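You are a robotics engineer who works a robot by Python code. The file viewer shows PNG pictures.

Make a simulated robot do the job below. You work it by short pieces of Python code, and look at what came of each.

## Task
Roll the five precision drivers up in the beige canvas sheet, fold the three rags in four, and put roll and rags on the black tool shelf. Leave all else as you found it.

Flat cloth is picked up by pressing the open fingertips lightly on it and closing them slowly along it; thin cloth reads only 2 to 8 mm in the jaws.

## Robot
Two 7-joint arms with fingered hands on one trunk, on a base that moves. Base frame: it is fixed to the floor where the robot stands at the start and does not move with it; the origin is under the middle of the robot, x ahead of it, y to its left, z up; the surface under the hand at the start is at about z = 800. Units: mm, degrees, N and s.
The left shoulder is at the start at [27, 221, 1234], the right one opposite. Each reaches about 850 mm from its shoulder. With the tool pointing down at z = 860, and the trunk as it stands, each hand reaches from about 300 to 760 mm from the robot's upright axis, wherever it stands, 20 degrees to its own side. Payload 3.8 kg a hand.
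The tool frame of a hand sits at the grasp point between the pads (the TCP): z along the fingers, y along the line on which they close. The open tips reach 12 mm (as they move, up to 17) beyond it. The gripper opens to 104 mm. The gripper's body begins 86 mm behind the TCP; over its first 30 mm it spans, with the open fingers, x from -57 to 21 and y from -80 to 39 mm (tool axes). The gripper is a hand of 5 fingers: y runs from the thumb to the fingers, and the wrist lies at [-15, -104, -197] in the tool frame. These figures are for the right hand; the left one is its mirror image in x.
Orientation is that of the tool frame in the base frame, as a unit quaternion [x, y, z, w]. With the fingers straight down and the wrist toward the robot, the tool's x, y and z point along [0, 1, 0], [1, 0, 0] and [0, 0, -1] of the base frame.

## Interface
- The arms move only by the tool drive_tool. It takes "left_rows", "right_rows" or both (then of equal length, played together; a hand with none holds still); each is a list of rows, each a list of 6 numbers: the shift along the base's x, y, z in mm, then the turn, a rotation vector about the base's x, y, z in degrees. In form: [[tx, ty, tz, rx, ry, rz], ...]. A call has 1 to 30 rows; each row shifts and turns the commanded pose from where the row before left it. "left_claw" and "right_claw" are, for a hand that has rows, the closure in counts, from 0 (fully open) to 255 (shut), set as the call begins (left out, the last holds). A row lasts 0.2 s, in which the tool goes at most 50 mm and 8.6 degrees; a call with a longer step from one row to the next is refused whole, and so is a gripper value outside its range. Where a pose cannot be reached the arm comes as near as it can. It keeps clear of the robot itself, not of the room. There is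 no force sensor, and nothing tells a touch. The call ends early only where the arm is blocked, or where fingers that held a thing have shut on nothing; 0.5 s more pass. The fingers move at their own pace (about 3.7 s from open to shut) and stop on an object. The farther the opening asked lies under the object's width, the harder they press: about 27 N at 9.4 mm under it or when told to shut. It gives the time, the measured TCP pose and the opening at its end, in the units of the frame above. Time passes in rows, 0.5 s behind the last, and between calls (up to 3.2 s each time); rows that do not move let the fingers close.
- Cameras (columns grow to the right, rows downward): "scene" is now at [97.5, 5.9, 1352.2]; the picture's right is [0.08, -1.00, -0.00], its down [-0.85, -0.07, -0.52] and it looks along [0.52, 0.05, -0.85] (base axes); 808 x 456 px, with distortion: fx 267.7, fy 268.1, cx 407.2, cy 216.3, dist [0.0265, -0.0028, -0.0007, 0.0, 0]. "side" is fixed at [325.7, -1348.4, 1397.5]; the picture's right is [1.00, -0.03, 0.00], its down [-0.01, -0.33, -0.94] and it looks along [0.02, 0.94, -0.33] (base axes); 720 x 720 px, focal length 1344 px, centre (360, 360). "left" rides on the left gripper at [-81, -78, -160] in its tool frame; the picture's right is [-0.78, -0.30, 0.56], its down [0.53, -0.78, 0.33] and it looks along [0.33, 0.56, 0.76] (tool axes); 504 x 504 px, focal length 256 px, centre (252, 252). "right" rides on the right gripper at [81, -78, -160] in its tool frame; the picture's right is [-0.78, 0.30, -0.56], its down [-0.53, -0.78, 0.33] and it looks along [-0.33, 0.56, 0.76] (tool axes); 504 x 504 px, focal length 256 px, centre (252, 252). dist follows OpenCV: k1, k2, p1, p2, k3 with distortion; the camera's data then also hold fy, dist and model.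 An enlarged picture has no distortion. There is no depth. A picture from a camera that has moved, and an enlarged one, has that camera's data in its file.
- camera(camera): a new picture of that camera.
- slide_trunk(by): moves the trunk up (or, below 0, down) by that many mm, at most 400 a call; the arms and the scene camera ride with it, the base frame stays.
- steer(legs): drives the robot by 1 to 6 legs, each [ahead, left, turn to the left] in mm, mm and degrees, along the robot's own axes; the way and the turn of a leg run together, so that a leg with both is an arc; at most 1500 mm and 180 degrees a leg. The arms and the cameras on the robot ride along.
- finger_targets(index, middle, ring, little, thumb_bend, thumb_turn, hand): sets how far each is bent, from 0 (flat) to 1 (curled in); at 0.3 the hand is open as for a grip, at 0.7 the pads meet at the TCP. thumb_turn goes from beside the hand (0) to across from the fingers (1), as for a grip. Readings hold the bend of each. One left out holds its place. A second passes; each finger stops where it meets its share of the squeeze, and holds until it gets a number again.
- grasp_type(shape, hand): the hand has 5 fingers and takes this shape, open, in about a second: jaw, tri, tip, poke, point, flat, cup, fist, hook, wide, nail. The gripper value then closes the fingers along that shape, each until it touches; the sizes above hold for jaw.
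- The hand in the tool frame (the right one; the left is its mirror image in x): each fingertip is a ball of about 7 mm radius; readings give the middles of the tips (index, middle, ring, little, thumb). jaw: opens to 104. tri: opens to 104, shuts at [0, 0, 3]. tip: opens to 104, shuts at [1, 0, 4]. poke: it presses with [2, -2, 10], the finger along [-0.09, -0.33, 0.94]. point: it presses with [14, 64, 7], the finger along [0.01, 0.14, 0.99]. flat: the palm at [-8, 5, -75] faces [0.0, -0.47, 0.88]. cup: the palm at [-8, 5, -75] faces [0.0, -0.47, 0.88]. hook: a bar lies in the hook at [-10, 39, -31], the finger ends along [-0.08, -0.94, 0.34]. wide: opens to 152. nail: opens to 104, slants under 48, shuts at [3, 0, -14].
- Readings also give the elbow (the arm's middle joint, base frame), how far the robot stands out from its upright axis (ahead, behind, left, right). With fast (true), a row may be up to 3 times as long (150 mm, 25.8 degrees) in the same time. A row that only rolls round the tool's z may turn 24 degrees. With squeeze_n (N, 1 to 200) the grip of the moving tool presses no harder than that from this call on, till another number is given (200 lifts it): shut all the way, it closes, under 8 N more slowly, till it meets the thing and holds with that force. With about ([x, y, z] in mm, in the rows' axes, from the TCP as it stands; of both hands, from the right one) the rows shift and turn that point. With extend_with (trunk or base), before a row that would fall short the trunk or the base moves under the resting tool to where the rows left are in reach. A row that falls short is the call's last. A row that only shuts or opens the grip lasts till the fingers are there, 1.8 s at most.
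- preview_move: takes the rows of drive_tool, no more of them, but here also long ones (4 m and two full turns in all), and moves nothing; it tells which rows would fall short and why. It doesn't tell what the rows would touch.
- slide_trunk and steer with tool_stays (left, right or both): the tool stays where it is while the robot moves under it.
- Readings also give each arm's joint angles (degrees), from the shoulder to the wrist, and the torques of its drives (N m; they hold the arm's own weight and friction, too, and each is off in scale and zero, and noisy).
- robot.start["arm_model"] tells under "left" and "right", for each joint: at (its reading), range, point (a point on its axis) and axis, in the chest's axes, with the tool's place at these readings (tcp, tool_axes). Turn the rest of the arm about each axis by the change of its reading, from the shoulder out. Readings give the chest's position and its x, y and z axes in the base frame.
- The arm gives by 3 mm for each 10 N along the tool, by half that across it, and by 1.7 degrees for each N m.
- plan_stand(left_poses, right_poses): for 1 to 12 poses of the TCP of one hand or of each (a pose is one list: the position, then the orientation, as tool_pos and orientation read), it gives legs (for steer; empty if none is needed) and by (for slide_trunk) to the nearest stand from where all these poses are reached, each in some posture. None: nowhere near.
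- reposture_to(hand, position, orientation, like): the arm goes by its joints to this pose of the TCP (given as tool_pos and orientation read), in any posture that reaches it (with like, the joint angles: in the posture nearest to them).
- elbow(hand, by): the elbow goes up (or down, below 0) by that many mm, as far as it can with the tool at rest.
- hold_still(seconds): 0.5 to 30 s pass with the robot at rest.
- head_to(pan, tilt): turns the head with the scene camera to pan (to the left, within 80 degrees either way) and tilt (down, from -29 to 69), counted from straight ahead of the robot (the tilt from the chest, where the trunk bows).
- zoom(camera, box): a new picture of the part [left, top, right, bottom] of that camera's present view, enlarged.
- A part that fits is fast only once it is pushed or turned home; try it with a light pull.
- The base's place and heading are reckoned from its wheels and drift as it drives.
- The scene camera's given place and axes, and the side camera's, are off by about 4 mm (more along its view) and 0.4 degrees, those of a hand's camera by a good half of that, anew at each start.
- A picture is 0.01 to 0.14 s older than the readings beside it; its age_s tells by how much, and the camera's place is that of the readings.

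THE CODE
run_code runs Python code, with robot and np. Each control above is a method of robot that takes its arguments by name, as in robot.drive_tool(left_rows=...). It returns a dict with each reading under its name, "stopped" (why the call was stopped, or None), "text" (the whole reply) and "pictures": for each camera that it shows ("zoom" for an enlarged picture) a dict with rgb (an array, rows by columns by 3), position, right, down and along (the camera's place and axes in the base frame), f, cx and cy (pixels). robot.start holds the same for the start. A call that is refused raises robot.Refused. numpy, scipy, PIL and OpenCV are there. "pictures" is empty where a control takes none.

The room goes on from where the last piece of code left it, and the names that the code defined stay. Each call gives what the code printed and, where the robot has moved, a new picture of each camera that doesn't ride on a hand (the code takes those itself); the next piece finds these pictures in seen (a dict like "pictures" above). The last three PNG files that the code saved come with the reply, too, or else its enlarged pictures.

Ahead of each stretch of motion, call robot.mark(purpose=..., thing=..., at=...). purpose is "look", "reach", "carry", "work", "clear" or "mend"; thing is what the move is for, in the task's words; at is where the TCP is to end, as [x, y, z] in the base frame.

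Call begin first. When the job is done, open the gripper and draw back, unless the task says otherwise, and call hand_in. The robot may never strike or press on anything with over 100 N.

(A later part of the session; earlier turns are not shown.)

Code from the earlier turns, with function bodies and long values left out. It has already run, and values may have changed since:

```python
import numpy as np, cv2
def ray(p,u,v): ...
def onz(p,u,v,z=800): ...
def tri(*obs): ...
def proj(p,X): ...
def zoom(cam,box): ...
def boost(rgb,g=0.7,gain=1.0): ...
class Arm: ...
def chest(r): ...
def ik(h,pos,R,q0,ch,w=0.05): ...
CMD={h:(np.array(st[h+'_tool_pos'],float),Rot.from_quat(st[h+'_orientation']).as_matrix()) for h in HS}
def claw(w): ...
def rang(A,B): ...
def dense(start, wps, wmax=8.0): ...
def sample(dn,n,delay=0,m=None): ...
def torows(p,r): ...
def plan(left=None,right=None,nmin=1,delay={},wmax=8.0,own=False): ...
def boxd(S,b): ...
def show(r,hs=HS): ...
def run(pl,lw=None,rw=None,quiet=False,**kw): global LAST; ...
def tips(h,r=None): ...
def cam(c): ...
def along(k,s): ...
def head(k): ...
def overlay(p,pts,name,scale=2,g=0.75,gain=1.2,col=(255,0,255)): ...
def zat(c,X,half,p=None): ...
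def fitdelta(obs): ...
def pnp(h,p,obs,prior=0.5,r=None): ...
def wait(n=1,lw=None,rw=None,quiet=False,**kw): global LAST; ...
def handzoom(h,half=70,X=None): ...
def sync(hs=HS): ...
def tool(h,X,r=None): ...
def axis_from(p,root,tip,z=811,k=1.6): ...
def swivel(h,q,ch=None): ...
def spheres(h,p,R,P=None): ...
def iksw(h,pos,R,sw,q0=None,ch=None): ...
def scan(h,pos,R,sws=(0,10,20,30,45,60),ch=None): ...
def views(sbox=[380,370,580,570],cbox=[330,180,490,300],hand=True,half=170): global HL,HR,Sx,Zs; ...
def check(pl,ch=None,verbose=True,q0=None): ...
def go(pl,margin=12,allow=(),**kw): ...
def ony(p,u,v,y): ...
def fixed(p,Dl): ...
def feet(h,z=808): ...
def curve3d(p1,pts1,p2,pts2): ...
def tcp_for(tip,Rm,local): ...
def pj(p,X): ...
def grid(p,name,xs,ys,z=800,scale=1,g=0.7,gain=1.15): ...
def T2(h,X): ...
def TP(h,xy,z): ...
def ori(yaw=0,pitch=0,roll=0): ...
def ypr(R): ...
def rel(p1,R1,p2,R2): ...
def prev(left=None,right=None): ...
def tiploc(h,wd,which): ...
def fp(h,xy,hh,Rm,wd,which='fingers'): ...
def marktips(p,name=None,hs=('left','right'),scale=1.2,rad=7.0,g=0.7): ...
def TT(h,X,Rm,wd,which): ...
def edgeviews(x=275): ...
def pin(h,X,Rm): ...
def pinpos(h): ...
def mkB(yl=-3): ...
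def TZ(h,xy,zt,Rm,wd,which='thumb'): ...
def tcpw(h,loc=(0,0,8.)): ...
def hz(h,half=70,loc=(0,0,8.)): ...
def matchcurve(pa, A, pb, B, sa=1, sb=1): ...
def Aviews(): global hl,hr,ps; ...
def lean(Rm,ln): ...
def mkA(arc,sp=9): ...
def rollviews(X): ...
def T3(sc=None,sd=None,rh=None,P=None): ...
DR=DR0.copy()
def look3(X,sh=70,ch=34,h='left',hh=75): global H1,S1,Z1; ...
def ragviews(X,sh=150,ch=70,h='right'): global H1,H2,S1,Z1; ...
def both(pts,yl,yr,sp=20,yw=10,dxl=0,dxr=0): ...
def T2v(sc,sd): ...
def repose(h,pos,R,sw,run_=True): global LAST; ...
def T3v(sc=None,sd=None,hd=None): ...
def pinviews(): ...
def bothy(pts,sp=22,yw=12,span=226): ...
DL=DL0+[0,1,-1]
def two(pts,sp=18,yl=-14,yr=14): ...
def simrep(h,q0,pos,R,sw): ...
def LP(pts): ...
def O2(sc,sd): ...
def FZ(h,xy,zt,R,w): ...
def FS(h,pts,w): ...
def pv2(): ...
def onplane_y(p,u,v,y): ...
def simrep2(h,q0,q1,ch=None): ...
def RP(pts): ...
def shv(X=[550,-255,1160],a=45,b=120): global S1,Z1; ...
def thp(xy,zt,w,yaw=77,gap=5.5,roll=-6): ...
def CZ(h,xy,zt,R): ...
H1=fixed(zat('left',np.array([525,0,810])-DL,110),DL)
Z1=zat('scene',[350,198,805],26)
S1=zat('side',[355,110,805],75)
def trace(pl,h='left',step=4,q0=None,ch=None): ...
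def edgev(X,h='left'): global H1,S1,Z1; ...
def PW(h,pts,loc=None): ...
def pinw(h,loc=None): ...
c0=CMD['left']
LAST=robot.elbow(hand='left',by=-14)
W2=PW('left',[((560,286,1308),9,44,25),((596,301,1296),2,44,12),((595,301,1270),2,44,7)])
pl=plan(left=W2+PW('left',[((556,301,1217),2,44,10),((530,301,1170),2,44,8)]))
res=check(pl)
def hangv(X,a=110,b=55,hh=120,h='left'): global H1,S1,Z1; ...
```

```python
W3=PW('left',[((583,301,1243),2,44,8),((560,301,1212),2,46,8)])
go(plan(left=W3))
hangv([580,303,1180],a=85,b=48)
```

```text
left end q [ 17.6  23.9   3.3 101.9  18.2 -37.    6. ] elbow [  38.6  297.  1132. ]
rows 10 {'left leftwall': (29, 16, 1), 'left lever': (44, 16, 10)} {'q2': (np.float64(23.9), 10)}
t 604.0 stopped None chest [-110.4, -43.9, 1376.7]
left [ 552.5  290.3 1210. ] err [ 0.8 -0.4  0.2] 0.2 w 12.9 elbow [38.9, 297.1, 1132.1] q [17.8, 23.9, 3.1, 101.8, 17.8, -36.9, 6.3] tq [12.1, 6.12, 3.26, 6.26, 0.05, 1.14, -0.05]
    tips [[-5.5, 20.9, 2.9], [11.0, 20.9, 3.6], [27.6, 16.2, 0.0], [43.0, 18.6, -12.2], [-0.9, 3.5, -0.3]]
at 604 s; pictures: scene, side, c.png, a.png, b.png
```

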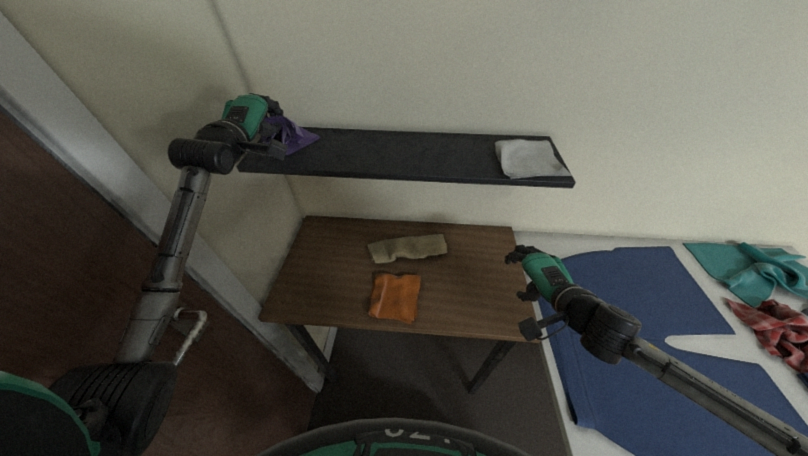

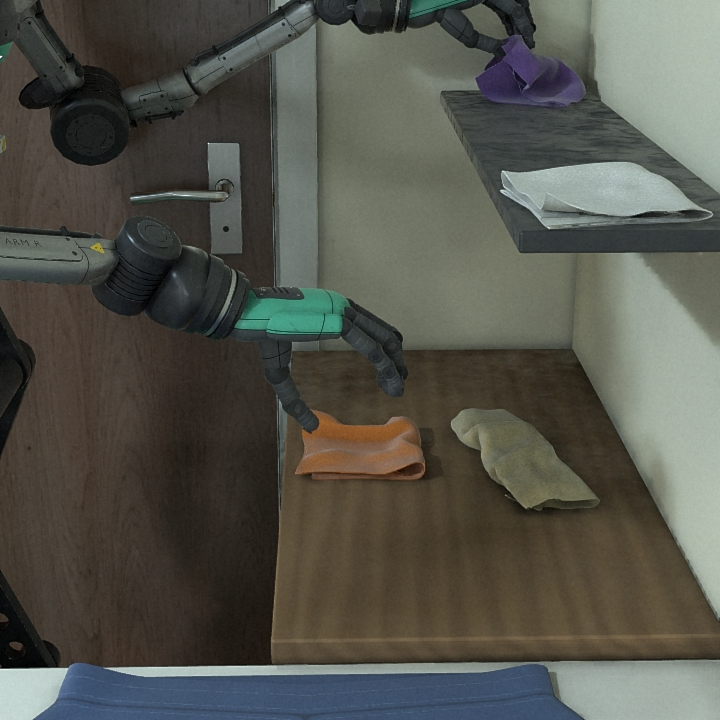

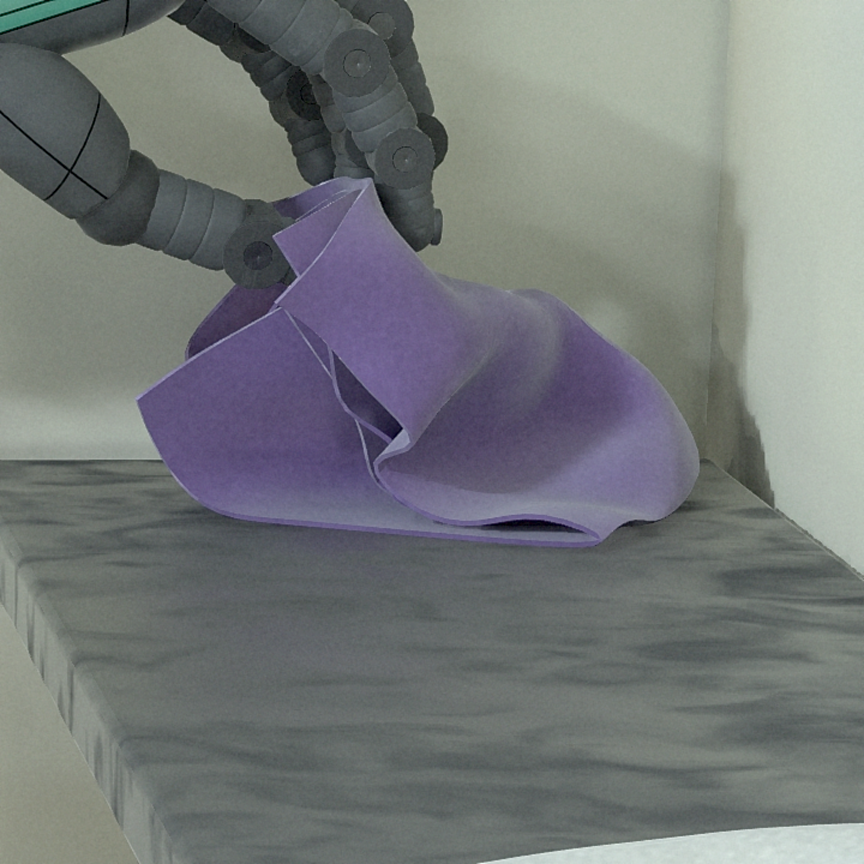

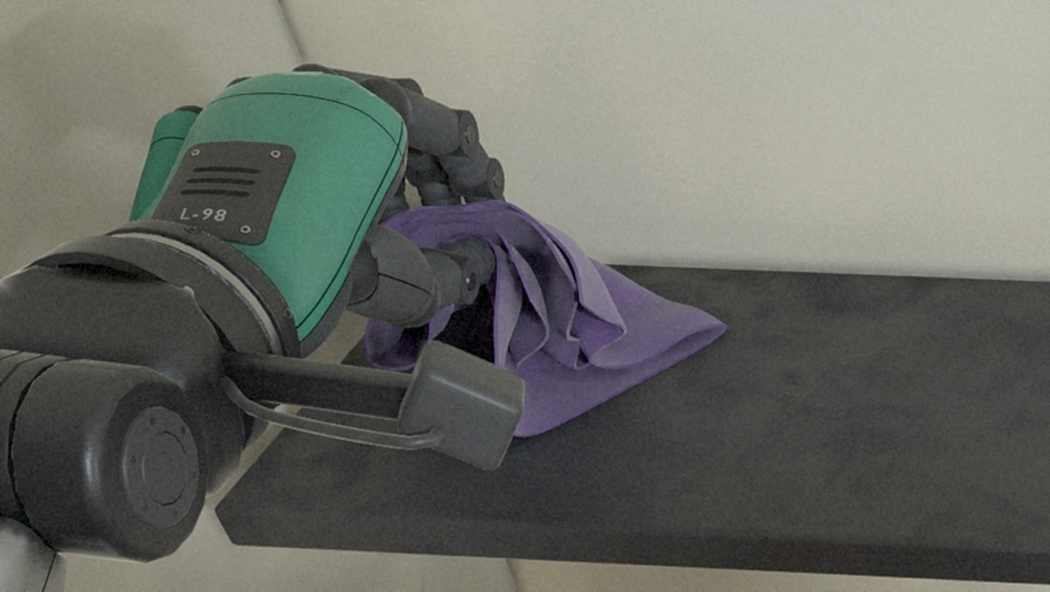

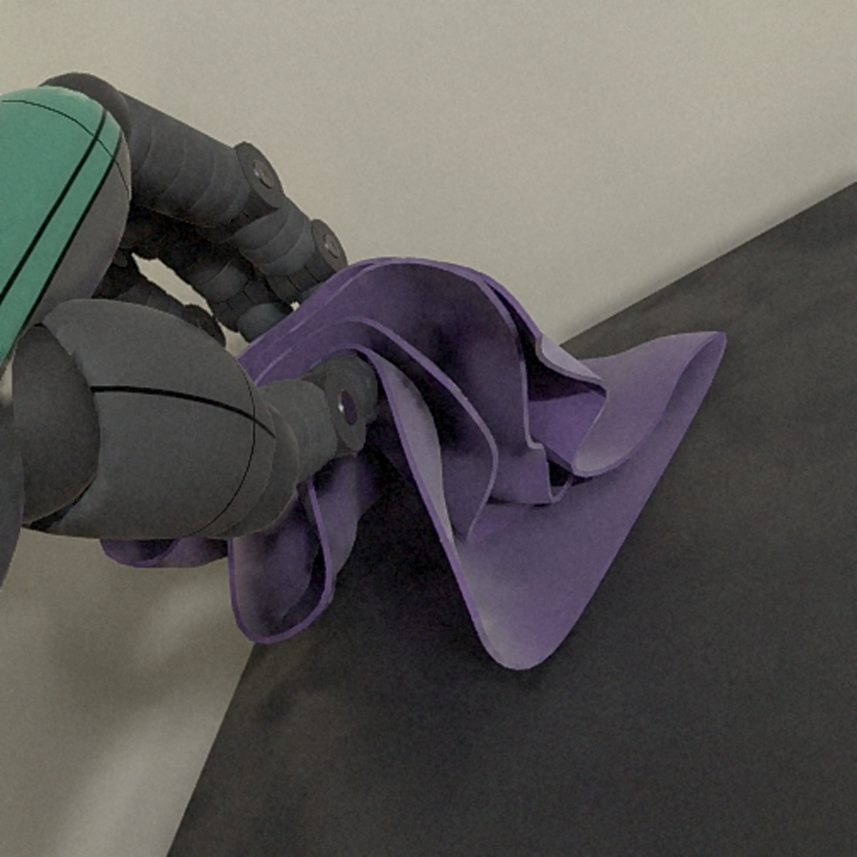

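```python
W3=PW('left',[((535,301,1203),2,48,8),((517,300,1190),2,50,6)])
go(plan(left=W3))
hangv([560,303,1170],a=85,b=48)
```

```text
left end q [  5.4  22.6   7.2 109.7  17.2 -29.5   6.3] elbow [ -15.6  292.7 1112.7]
rows 9 {'left leftwall': (31, 16, 1), 'left lever': (43, 16, 3), 'left shelf': (27, 13, 9)} {'q2': (np.float64(22.6), 9)}
t 606.1 stopped None chest [-110.5, -43.9, 1376.7]
left [ 510.   289.6 1187.5] err [ 0.7 -0.1  0.4] 0.3 w 13.0 elbow [-14.2, 292.0, 1113.0] q [5.7, 22.5, 7.1, 109.7, 16.9, -29.8, 6.6] tq [9.25, 5.74, 3.23, 7.28, -0.03, 1.09, -0.01]
    tips [[-5.5, 20.9, 2.9], [11.0, 20.9, 3.6], [27.6, 16.2, 0.0], [43.0, 18.6, -12.2], [-0.9, 3.5, -0.3]]
at 606 s; pictures: scene, side, c.png, a.png, b.png
```

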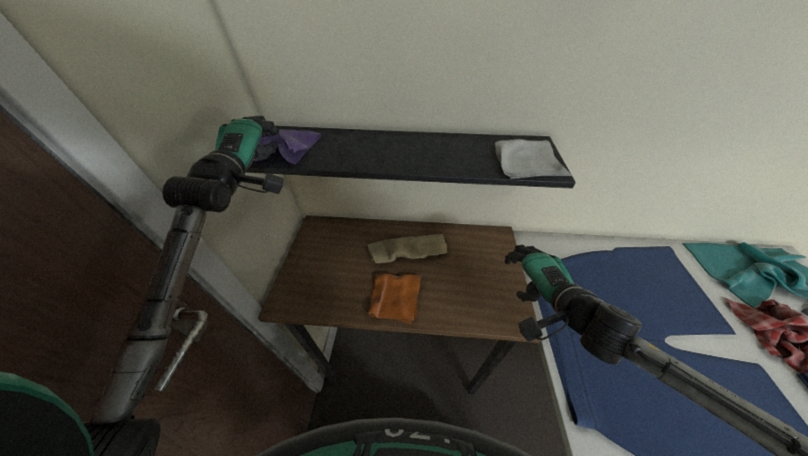

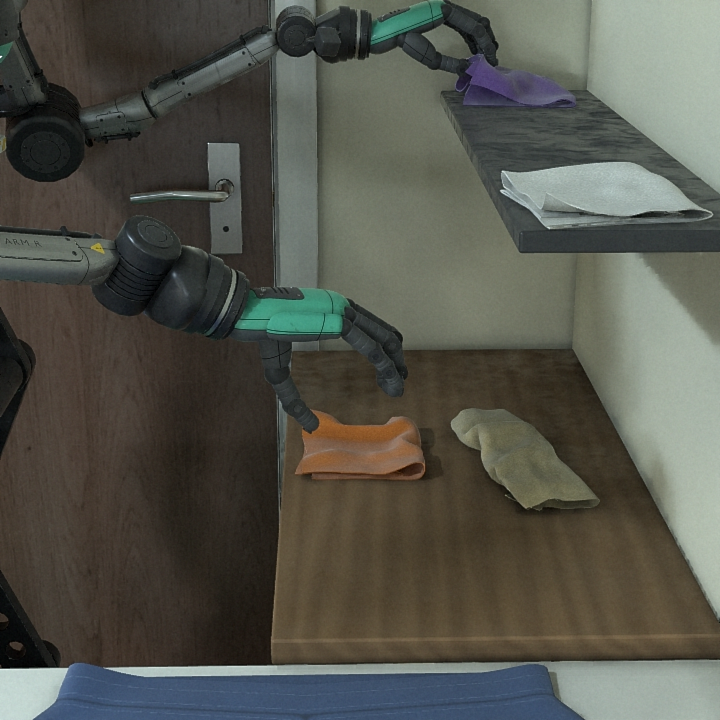

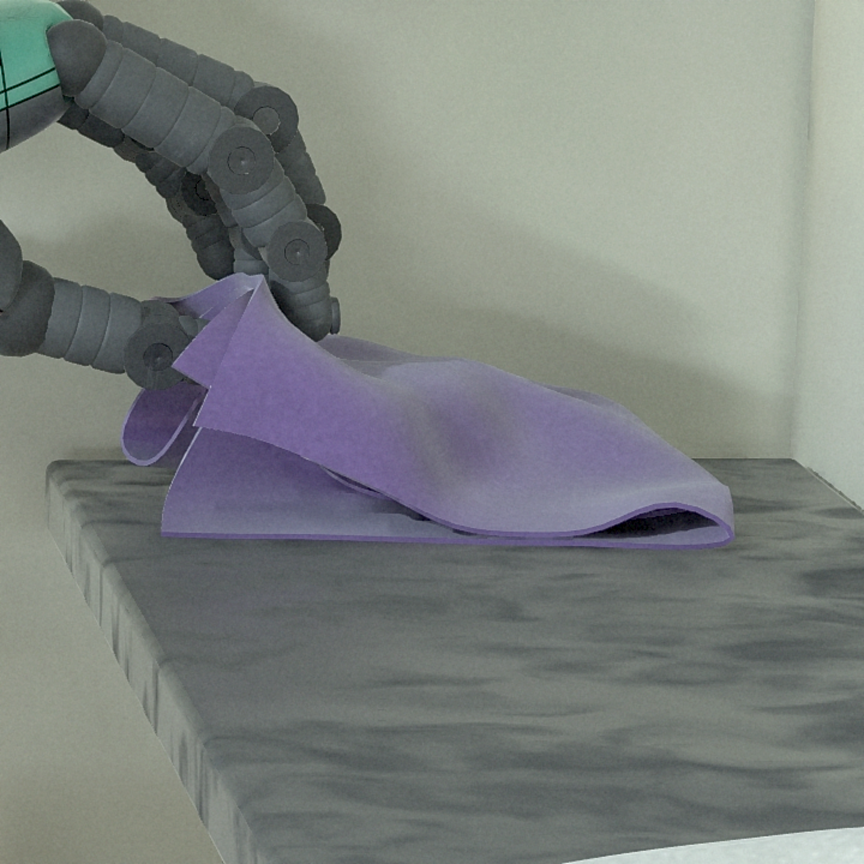

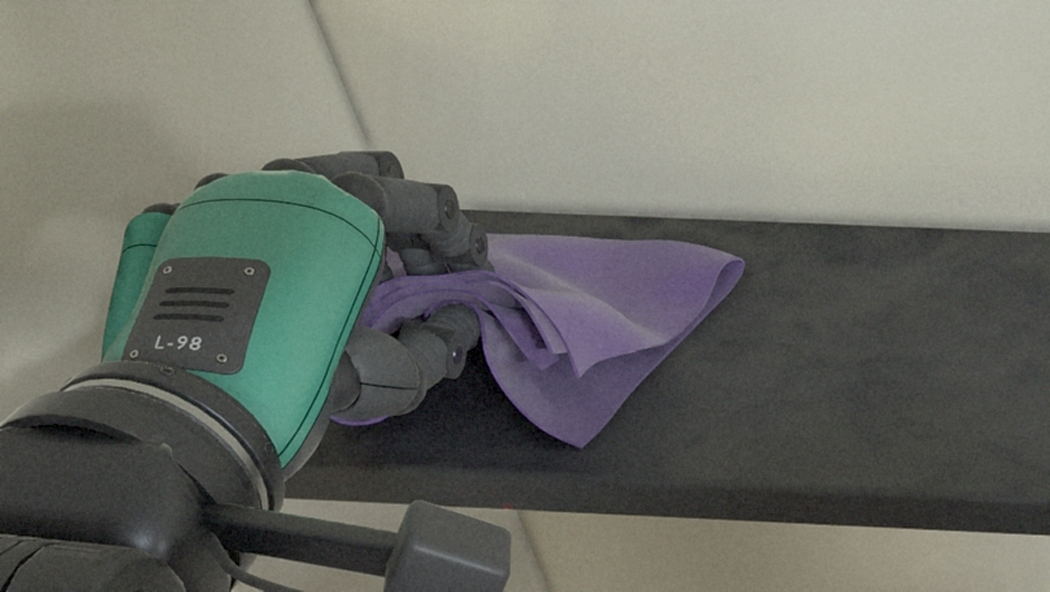

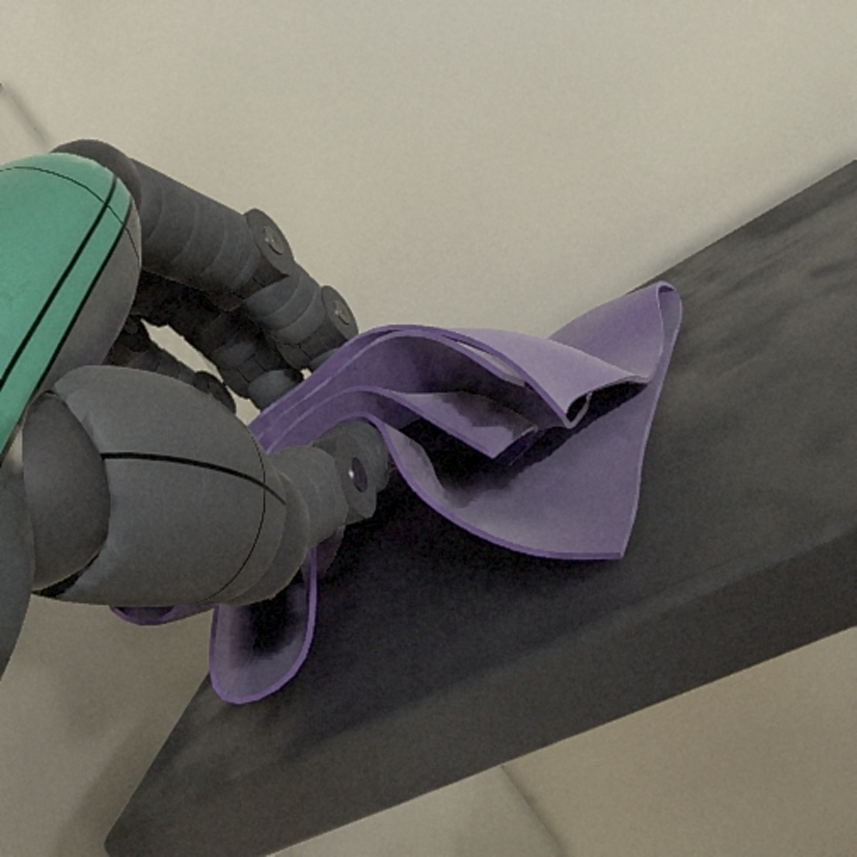

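```python
W3=PW('left',[((519,300,1171),2,50,5)])
go(plan(left=W3),allow=('left shelf',))
print(LAST['left_bend'])
p0,R0=CMD['left']
robot.mark(purpose='clear',thing='purple rag',at=[float(v) for v in p0+[-48,-4,8]])
LAST=robot.finger_targets(index=0.47,middle=0.47,ring=0.47,little=0.47,hand='left')
print(LAST['left_bend'],LAST['stopped'],tips('left'))
hangv([560,303,1170],a=85,b=48)
```

```text
left end q [  4.5  22.1   6.5 107.5  16.8 -26.3   6. ] elbow [ -19.8  290.2 1110.8]
rows 5 {'left shelf': (7, 13, 5), 'left leftwall': (36, 16, 1)} {'q2': (np.float64(22.1), 5)}
t 607.4 stopped None chest [-110.5, -43.8, 1376.7]
left [ 511.4  289.4 1168.8] err [ 0.1 -0.3  0.7] 0.3 w 13.0 elbow [-18.9, 288.9, 1110.9] q [4.6, 21.9, 6.6, 107.7, 16.6, -26.8, 6.2] tq [8.95, 5.47, 3.05, 6.57, 0.03, 1.2, -0.06]
    tips [[-5.5, 20.9, 2.9], [11.0, 20.9, 3.6], [27.6, 16.2, 0.0], [43.0, 18.6, -12.2], [-0.9, 3.5, -0.3]]
[0.6, 0.6, 0.64, 0.63, 0.73, 1.0]
[0.47, 0.47, 0.48, 0.47, 0.78, 1.0] None [[ 539.2  283.5 1192. ]
 [ 538.5  301.3 1194.1]
 [ 534.7  317.  1196.2]
 [ 526.3  332.8 1205.7]
 [ 513.9  288.5 1173.2]]
at 609 s; pictures: scene, side, c.png, a.png, b.png
```

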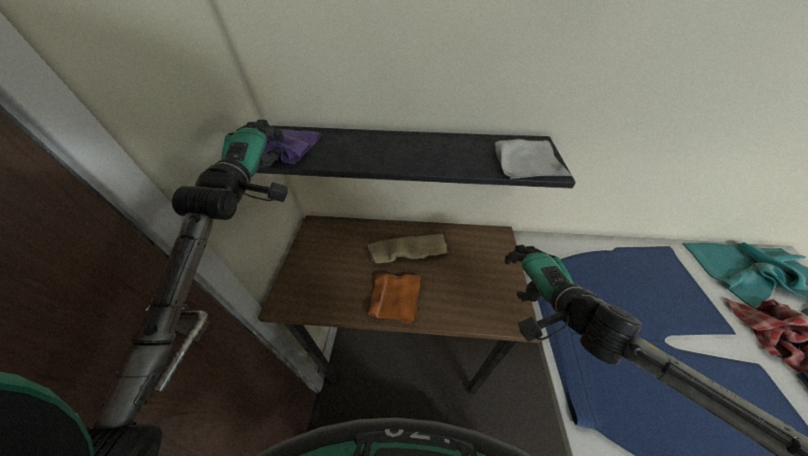

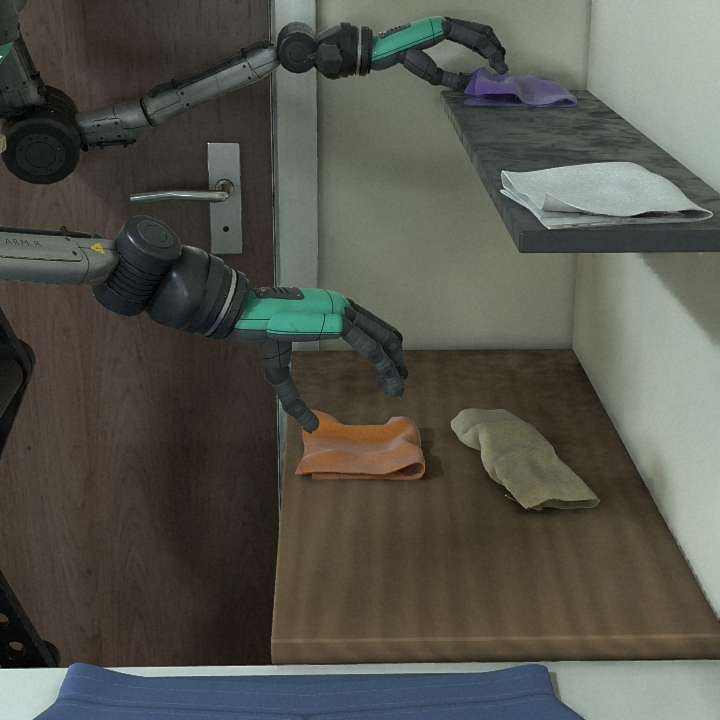

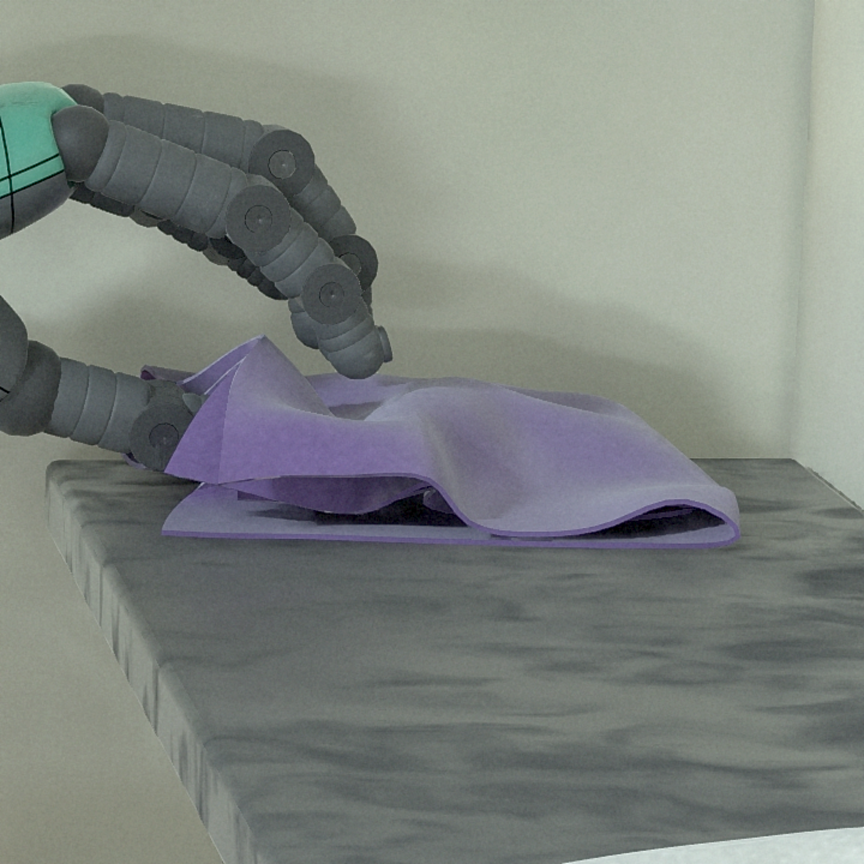

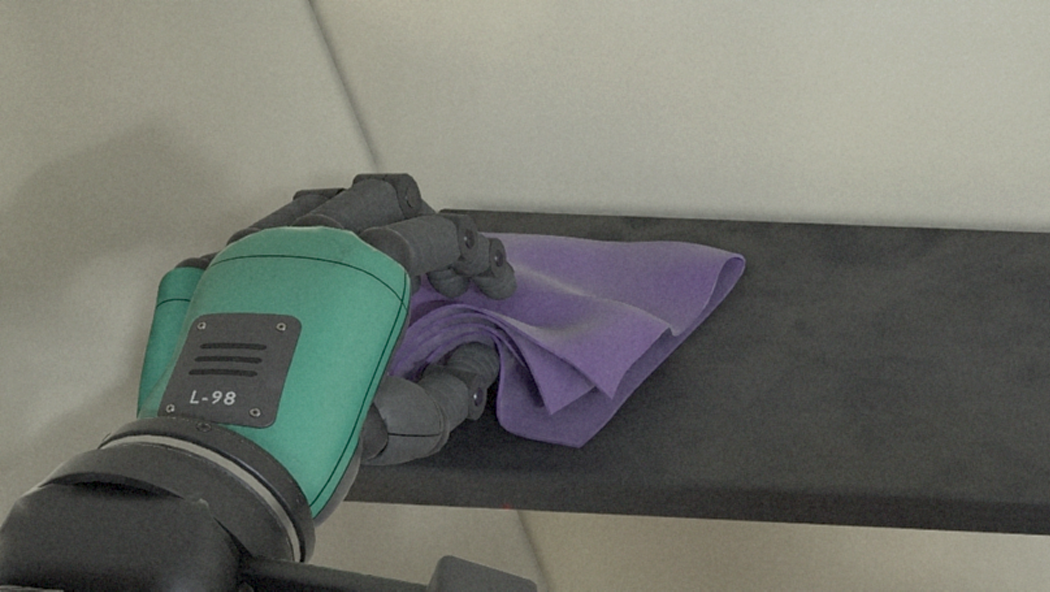

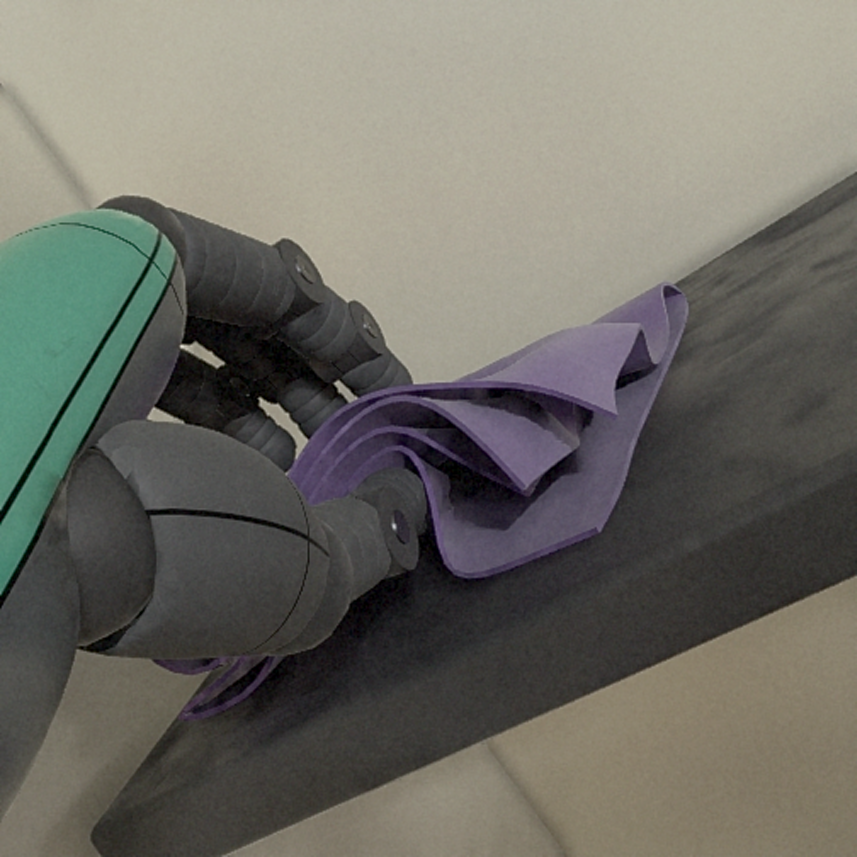

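```python
p0,R0=CMD['left']
pl=plan(left=[(p0+[-20,0,1],R0,7),(p0+[-34,-3,18],ori(3,44),12),(p0+[-40,-10,50],ori(5,34),14)])
go(pl,allow=('left shelf',))
hangv([560,303,1160],a=75,b=42,hh=130)
```

```text
left end q [ 11.7  25.    6.9 120.   15.9 -61.8  11.9] elbow [  12.   303.8 1125.2]
rows 9 {'left shelf': (8, 13, 1), 'left leftwall': (25, 16, 9), 'left lever': (43, 16, 9)} {'q2': (np.float64(22.1), 0)}
t 611.0 stopped None chest [-110.2, -43.9, 1376.7]
left [ 471.6  279.7 1218.4] err [0.3 0.  0.3] 0.2 w 16.8 elbow [12.0, 302.0, 1125.2] q [11.7, 24.6, 7.1, 120.1, 15.8, -61.7, 11.8] tq [9.69, 6.24, 2.76, 5.92, -0.13, 1.11, -0.04]
    tips [[-7.1, 35.7, 5.9], [10.7, 37.4, 4.4], [26.7, 38.2, 0.2], [42.7, 38.8, -13.1], [-1.4, 6.5, -0.7]]
at 611 s; pictures: scene, side, c.png, a.png, b.png
```

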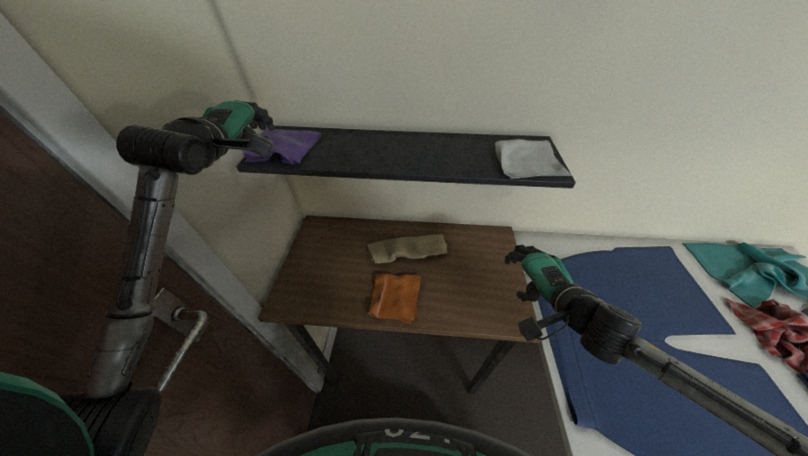

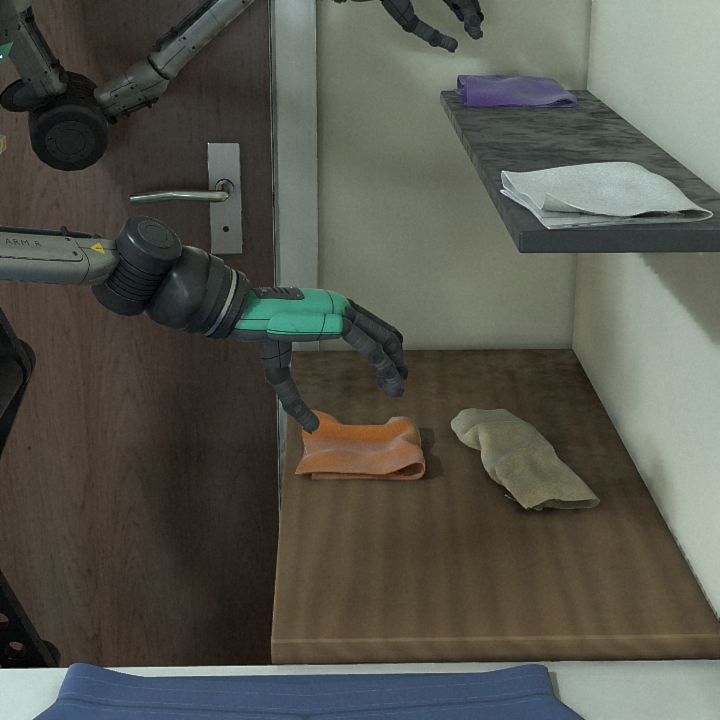

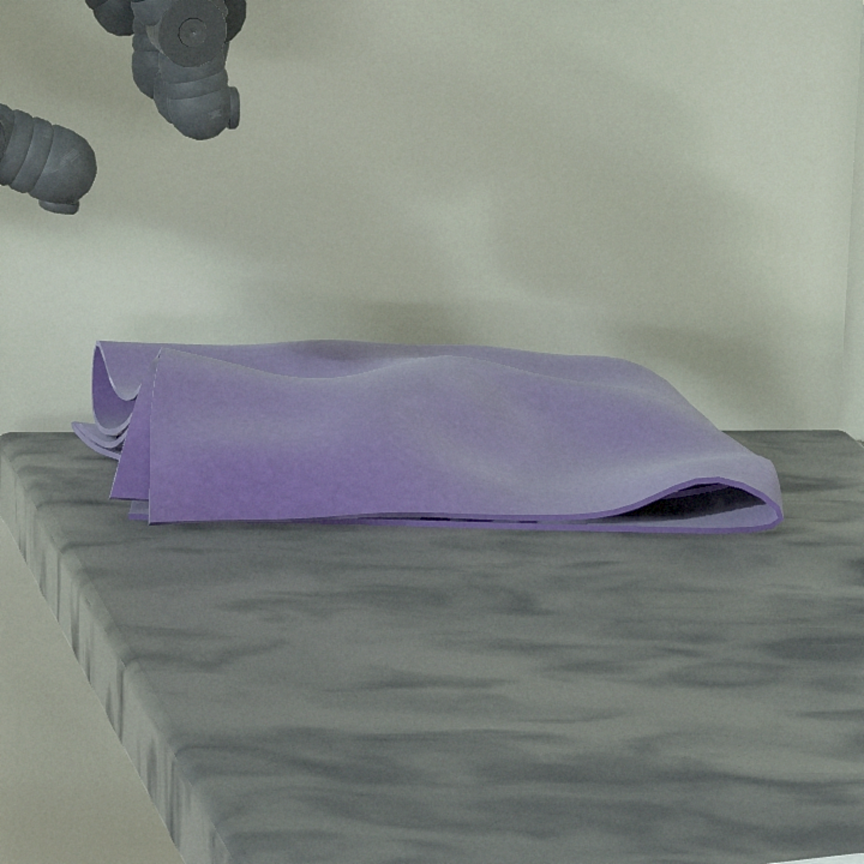

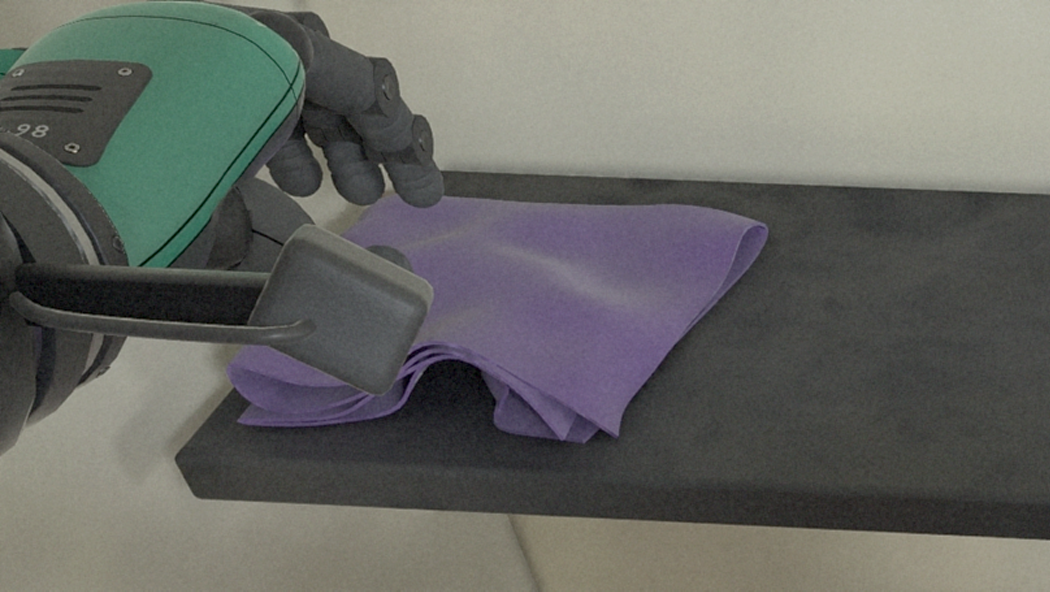

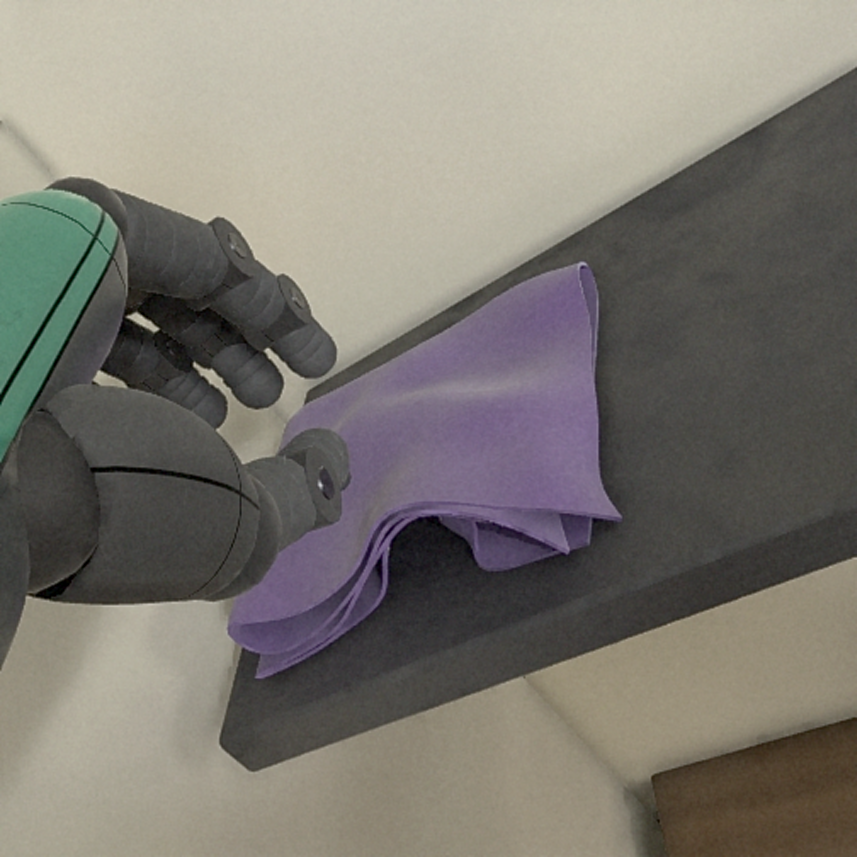

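```python
print('nr top',tri((Z1,620/1.3,436/1.3),(H1,621/1.7,519/1.7),(S1,149/1.2,523/1.2)))
print('nr bottom',tri((Z1,585/1.3,443/1.3),(H1,588/1.7,546/1.7)))
print('nr2',tri((Z1,565/1.3,440/1.3),(H1,568/1.7,553/1.7),(S1,110/1.2,498/1.2)))
print('arch foot R',tri((Z1,497/1.3,428/1.3),(H1,482/1.7,568/1.7)))
print('arch top',tri((Z1,440/1.3,346/1.3),(H1,425/1.7,502/1.7)))
print('nl',tri((Z1,238/1.3,423/1.3),(H1,257/1.7,677/1.7)))
print('fr',tri((Z1,765/1.3,228/1.3),(H1,585/1.7,265/1.7)))
print('arch foot L',onz(Z1,400/1.3,412/1.3,1149))
print('fl',onz(Z1,385/1.3,198/1.3,1160))
```

```text
nr top (array([ 494.7,  248.3, 1149.5]), [1.0, 0.9, 0.1])
nr bottom (array([ 493.7,  259.9, 1146.7]), [0.7, 0.7])
nr2 (array([ 487.9,  262.9, 1152.2]), [0.6, 0.7, 0.2])
arch foot R (array([ 502.4,  293. , 1145.5]), [0.1, 0.1])
arch top (array([ 441.1,  259.6, 1217.7]), [0.4, 0.4])
nl (array([ 500.4,  381.6, 1143.7]), [0.3, 0.3])
fr (array([ 623.7,  237.8, 1152.8]), [0.2, 0.2])
arch foot L [ 503.8  325.5 1149. ]
fl [ 621.9  379.9 1160. ]
at 611 s; pictures: none, as the robot has not moved
```

```python
Rt=ori(5,21);wt=56
a=TZ('left',[516,268],1163.5,Rt,wt,'thumb')
robot.mark(purpose='work',thing='purple rag: smooth it flat',at=[float(v) for v in a+[0,-24,0]])
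pl=plan(left=[(a+[-12,6,38],Rt,9),(a+[0,1,12],Rt,7),(a,Rt,3.5)],nmin=12)
go(pl,lw=wt,allow=('left shelf',))
print(tips('left'))
hangv([560,303,1160],a=75,b=42,hh=130)
```

```text
left end q [ 31.5  21.9  -4.1  95.4  14.4 -67.7  10.7] elbow [  97.2  283.7 1160.6]
rows 17 {'left leftwall': (26, 16, 1), 'left lever': (43, 16, 2), 'left shelf': (37, 13, 17)} {'q2': (np.float64(21.9), 17)}
t 614.9 stopped None chest [-111.3, -44.2, 1376.6]
left [ 549.9  260.7 1182.1] err [-0.2 -0.1  3. ] 0.2 w 54.4 elbow [99.0, 285.0, 1163.0] q [32.1, 22.2, -4.4, 95.2, 14.6, -68.3, 11.0] tq [11.48, 4.14, 2.11, 4.33, -0.01, 0.29, -0.08]
    tips [[-6.0, 35.2, 4.4], [10.7, 34.6, 4.1], [26.6, 35.1, -0.5], [42.0, 37.7, -11.7], [1.8, -33.8, 3.0]]
[[ 584.8  257.7 1190.5]
 [ 582.6  274.3 1190.6]
 [ 580.1  290.  1195.1]
 [ 577.2  305.2 1206.5]
 [ 519.3  259.8 1167.3]]
at 615 s; pictures: scene, side, c.png, a.png, b.png
```

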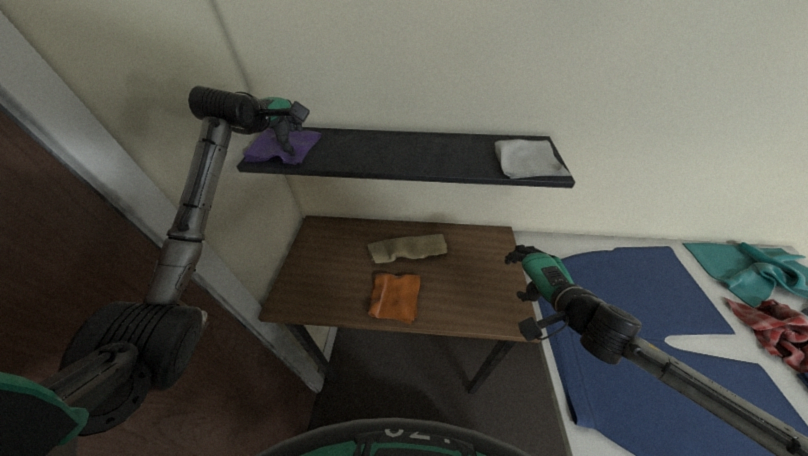

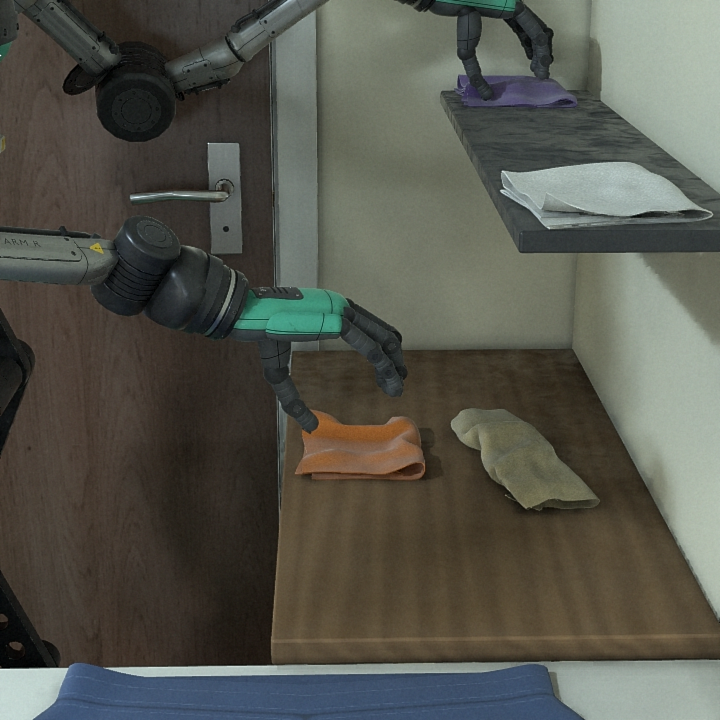

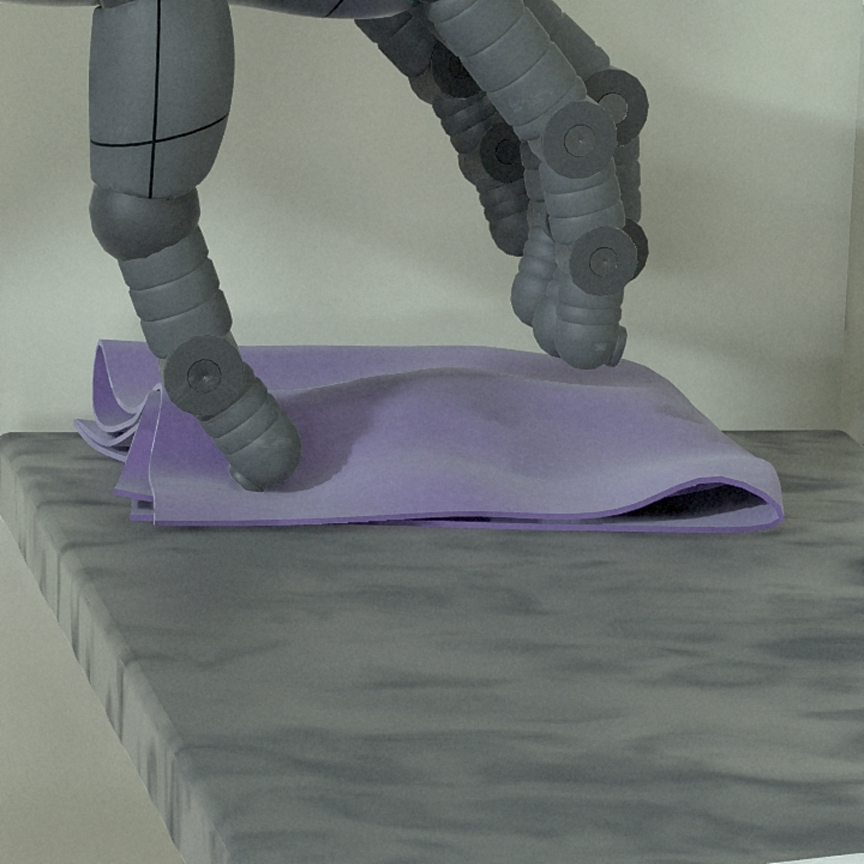

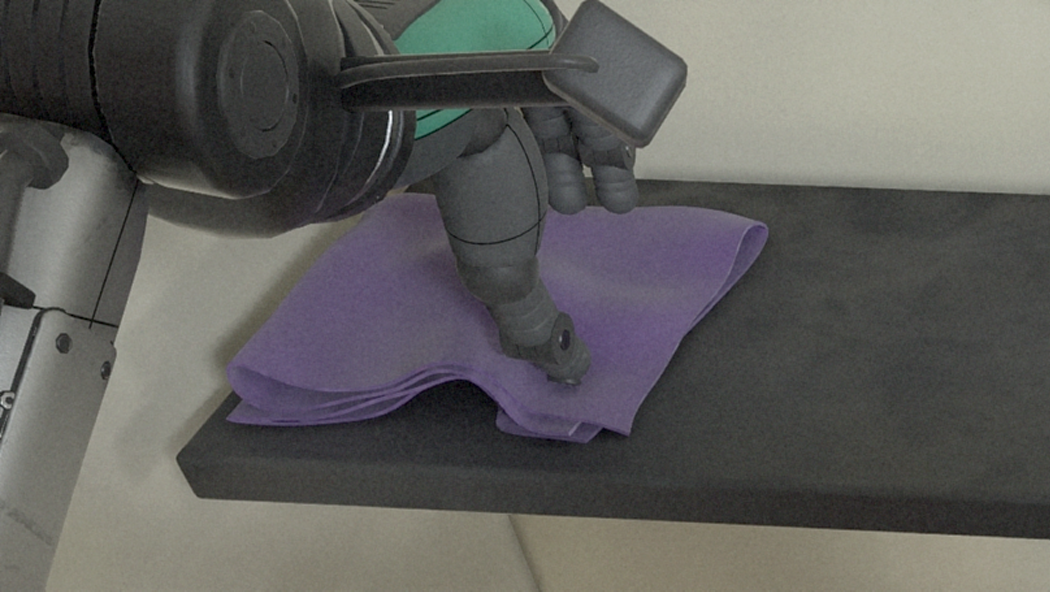

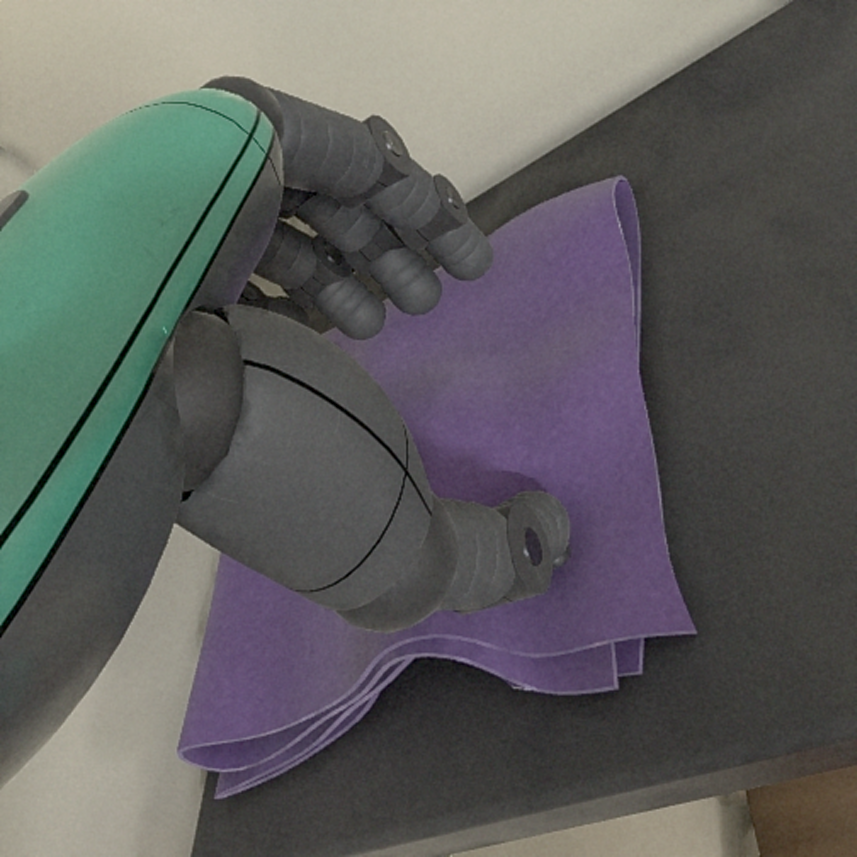

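```python
p0,R0=CMD['left']
pl=plan(left=[(p0+[3,-20,0.8],R0,4),(p0+[3,-20,12],R0,5),(p0+[-2,-22,34],R0,10)])
go(pl,allow=('left shelf',))
hangv([560,303,1160],a=75,b=42,hh=130)
```

```text
left end q [ 35.5  20.7  -6.1  97.3  12.9 -73.2  12.7] elbow [ 112.3  276.7 1170.6]
rows 11 {'left shelf': (37, 13, 1)} {'q2': (np.float64(20.4), 7)}
t 617.4 stopped None chest [-110.4, -44.1, 1376.9]
left [ 548.6  238.2 1213.2] err [ 0.5 -0.6  0.1] 0.1 w 56.5 elbow [113.0, 277.1, 1171.0] q [35.6, 20.6, -6.2, 97.4, 12.7, -73.5, 12.8] tq [14.56, 3.81, 2.68, 5.96, -0.14, 0.9, -0.02]
    tips [[-6.0, 35.2, 4.4], [10.7, 34.6, 4.1], [26.6, 35.1, -0.5], [42.0, 37.7, -11.7], [0.1, -35.9, 2.9]]
at 617 s; pictures: scene, side, c.png, a.png, b.png
```

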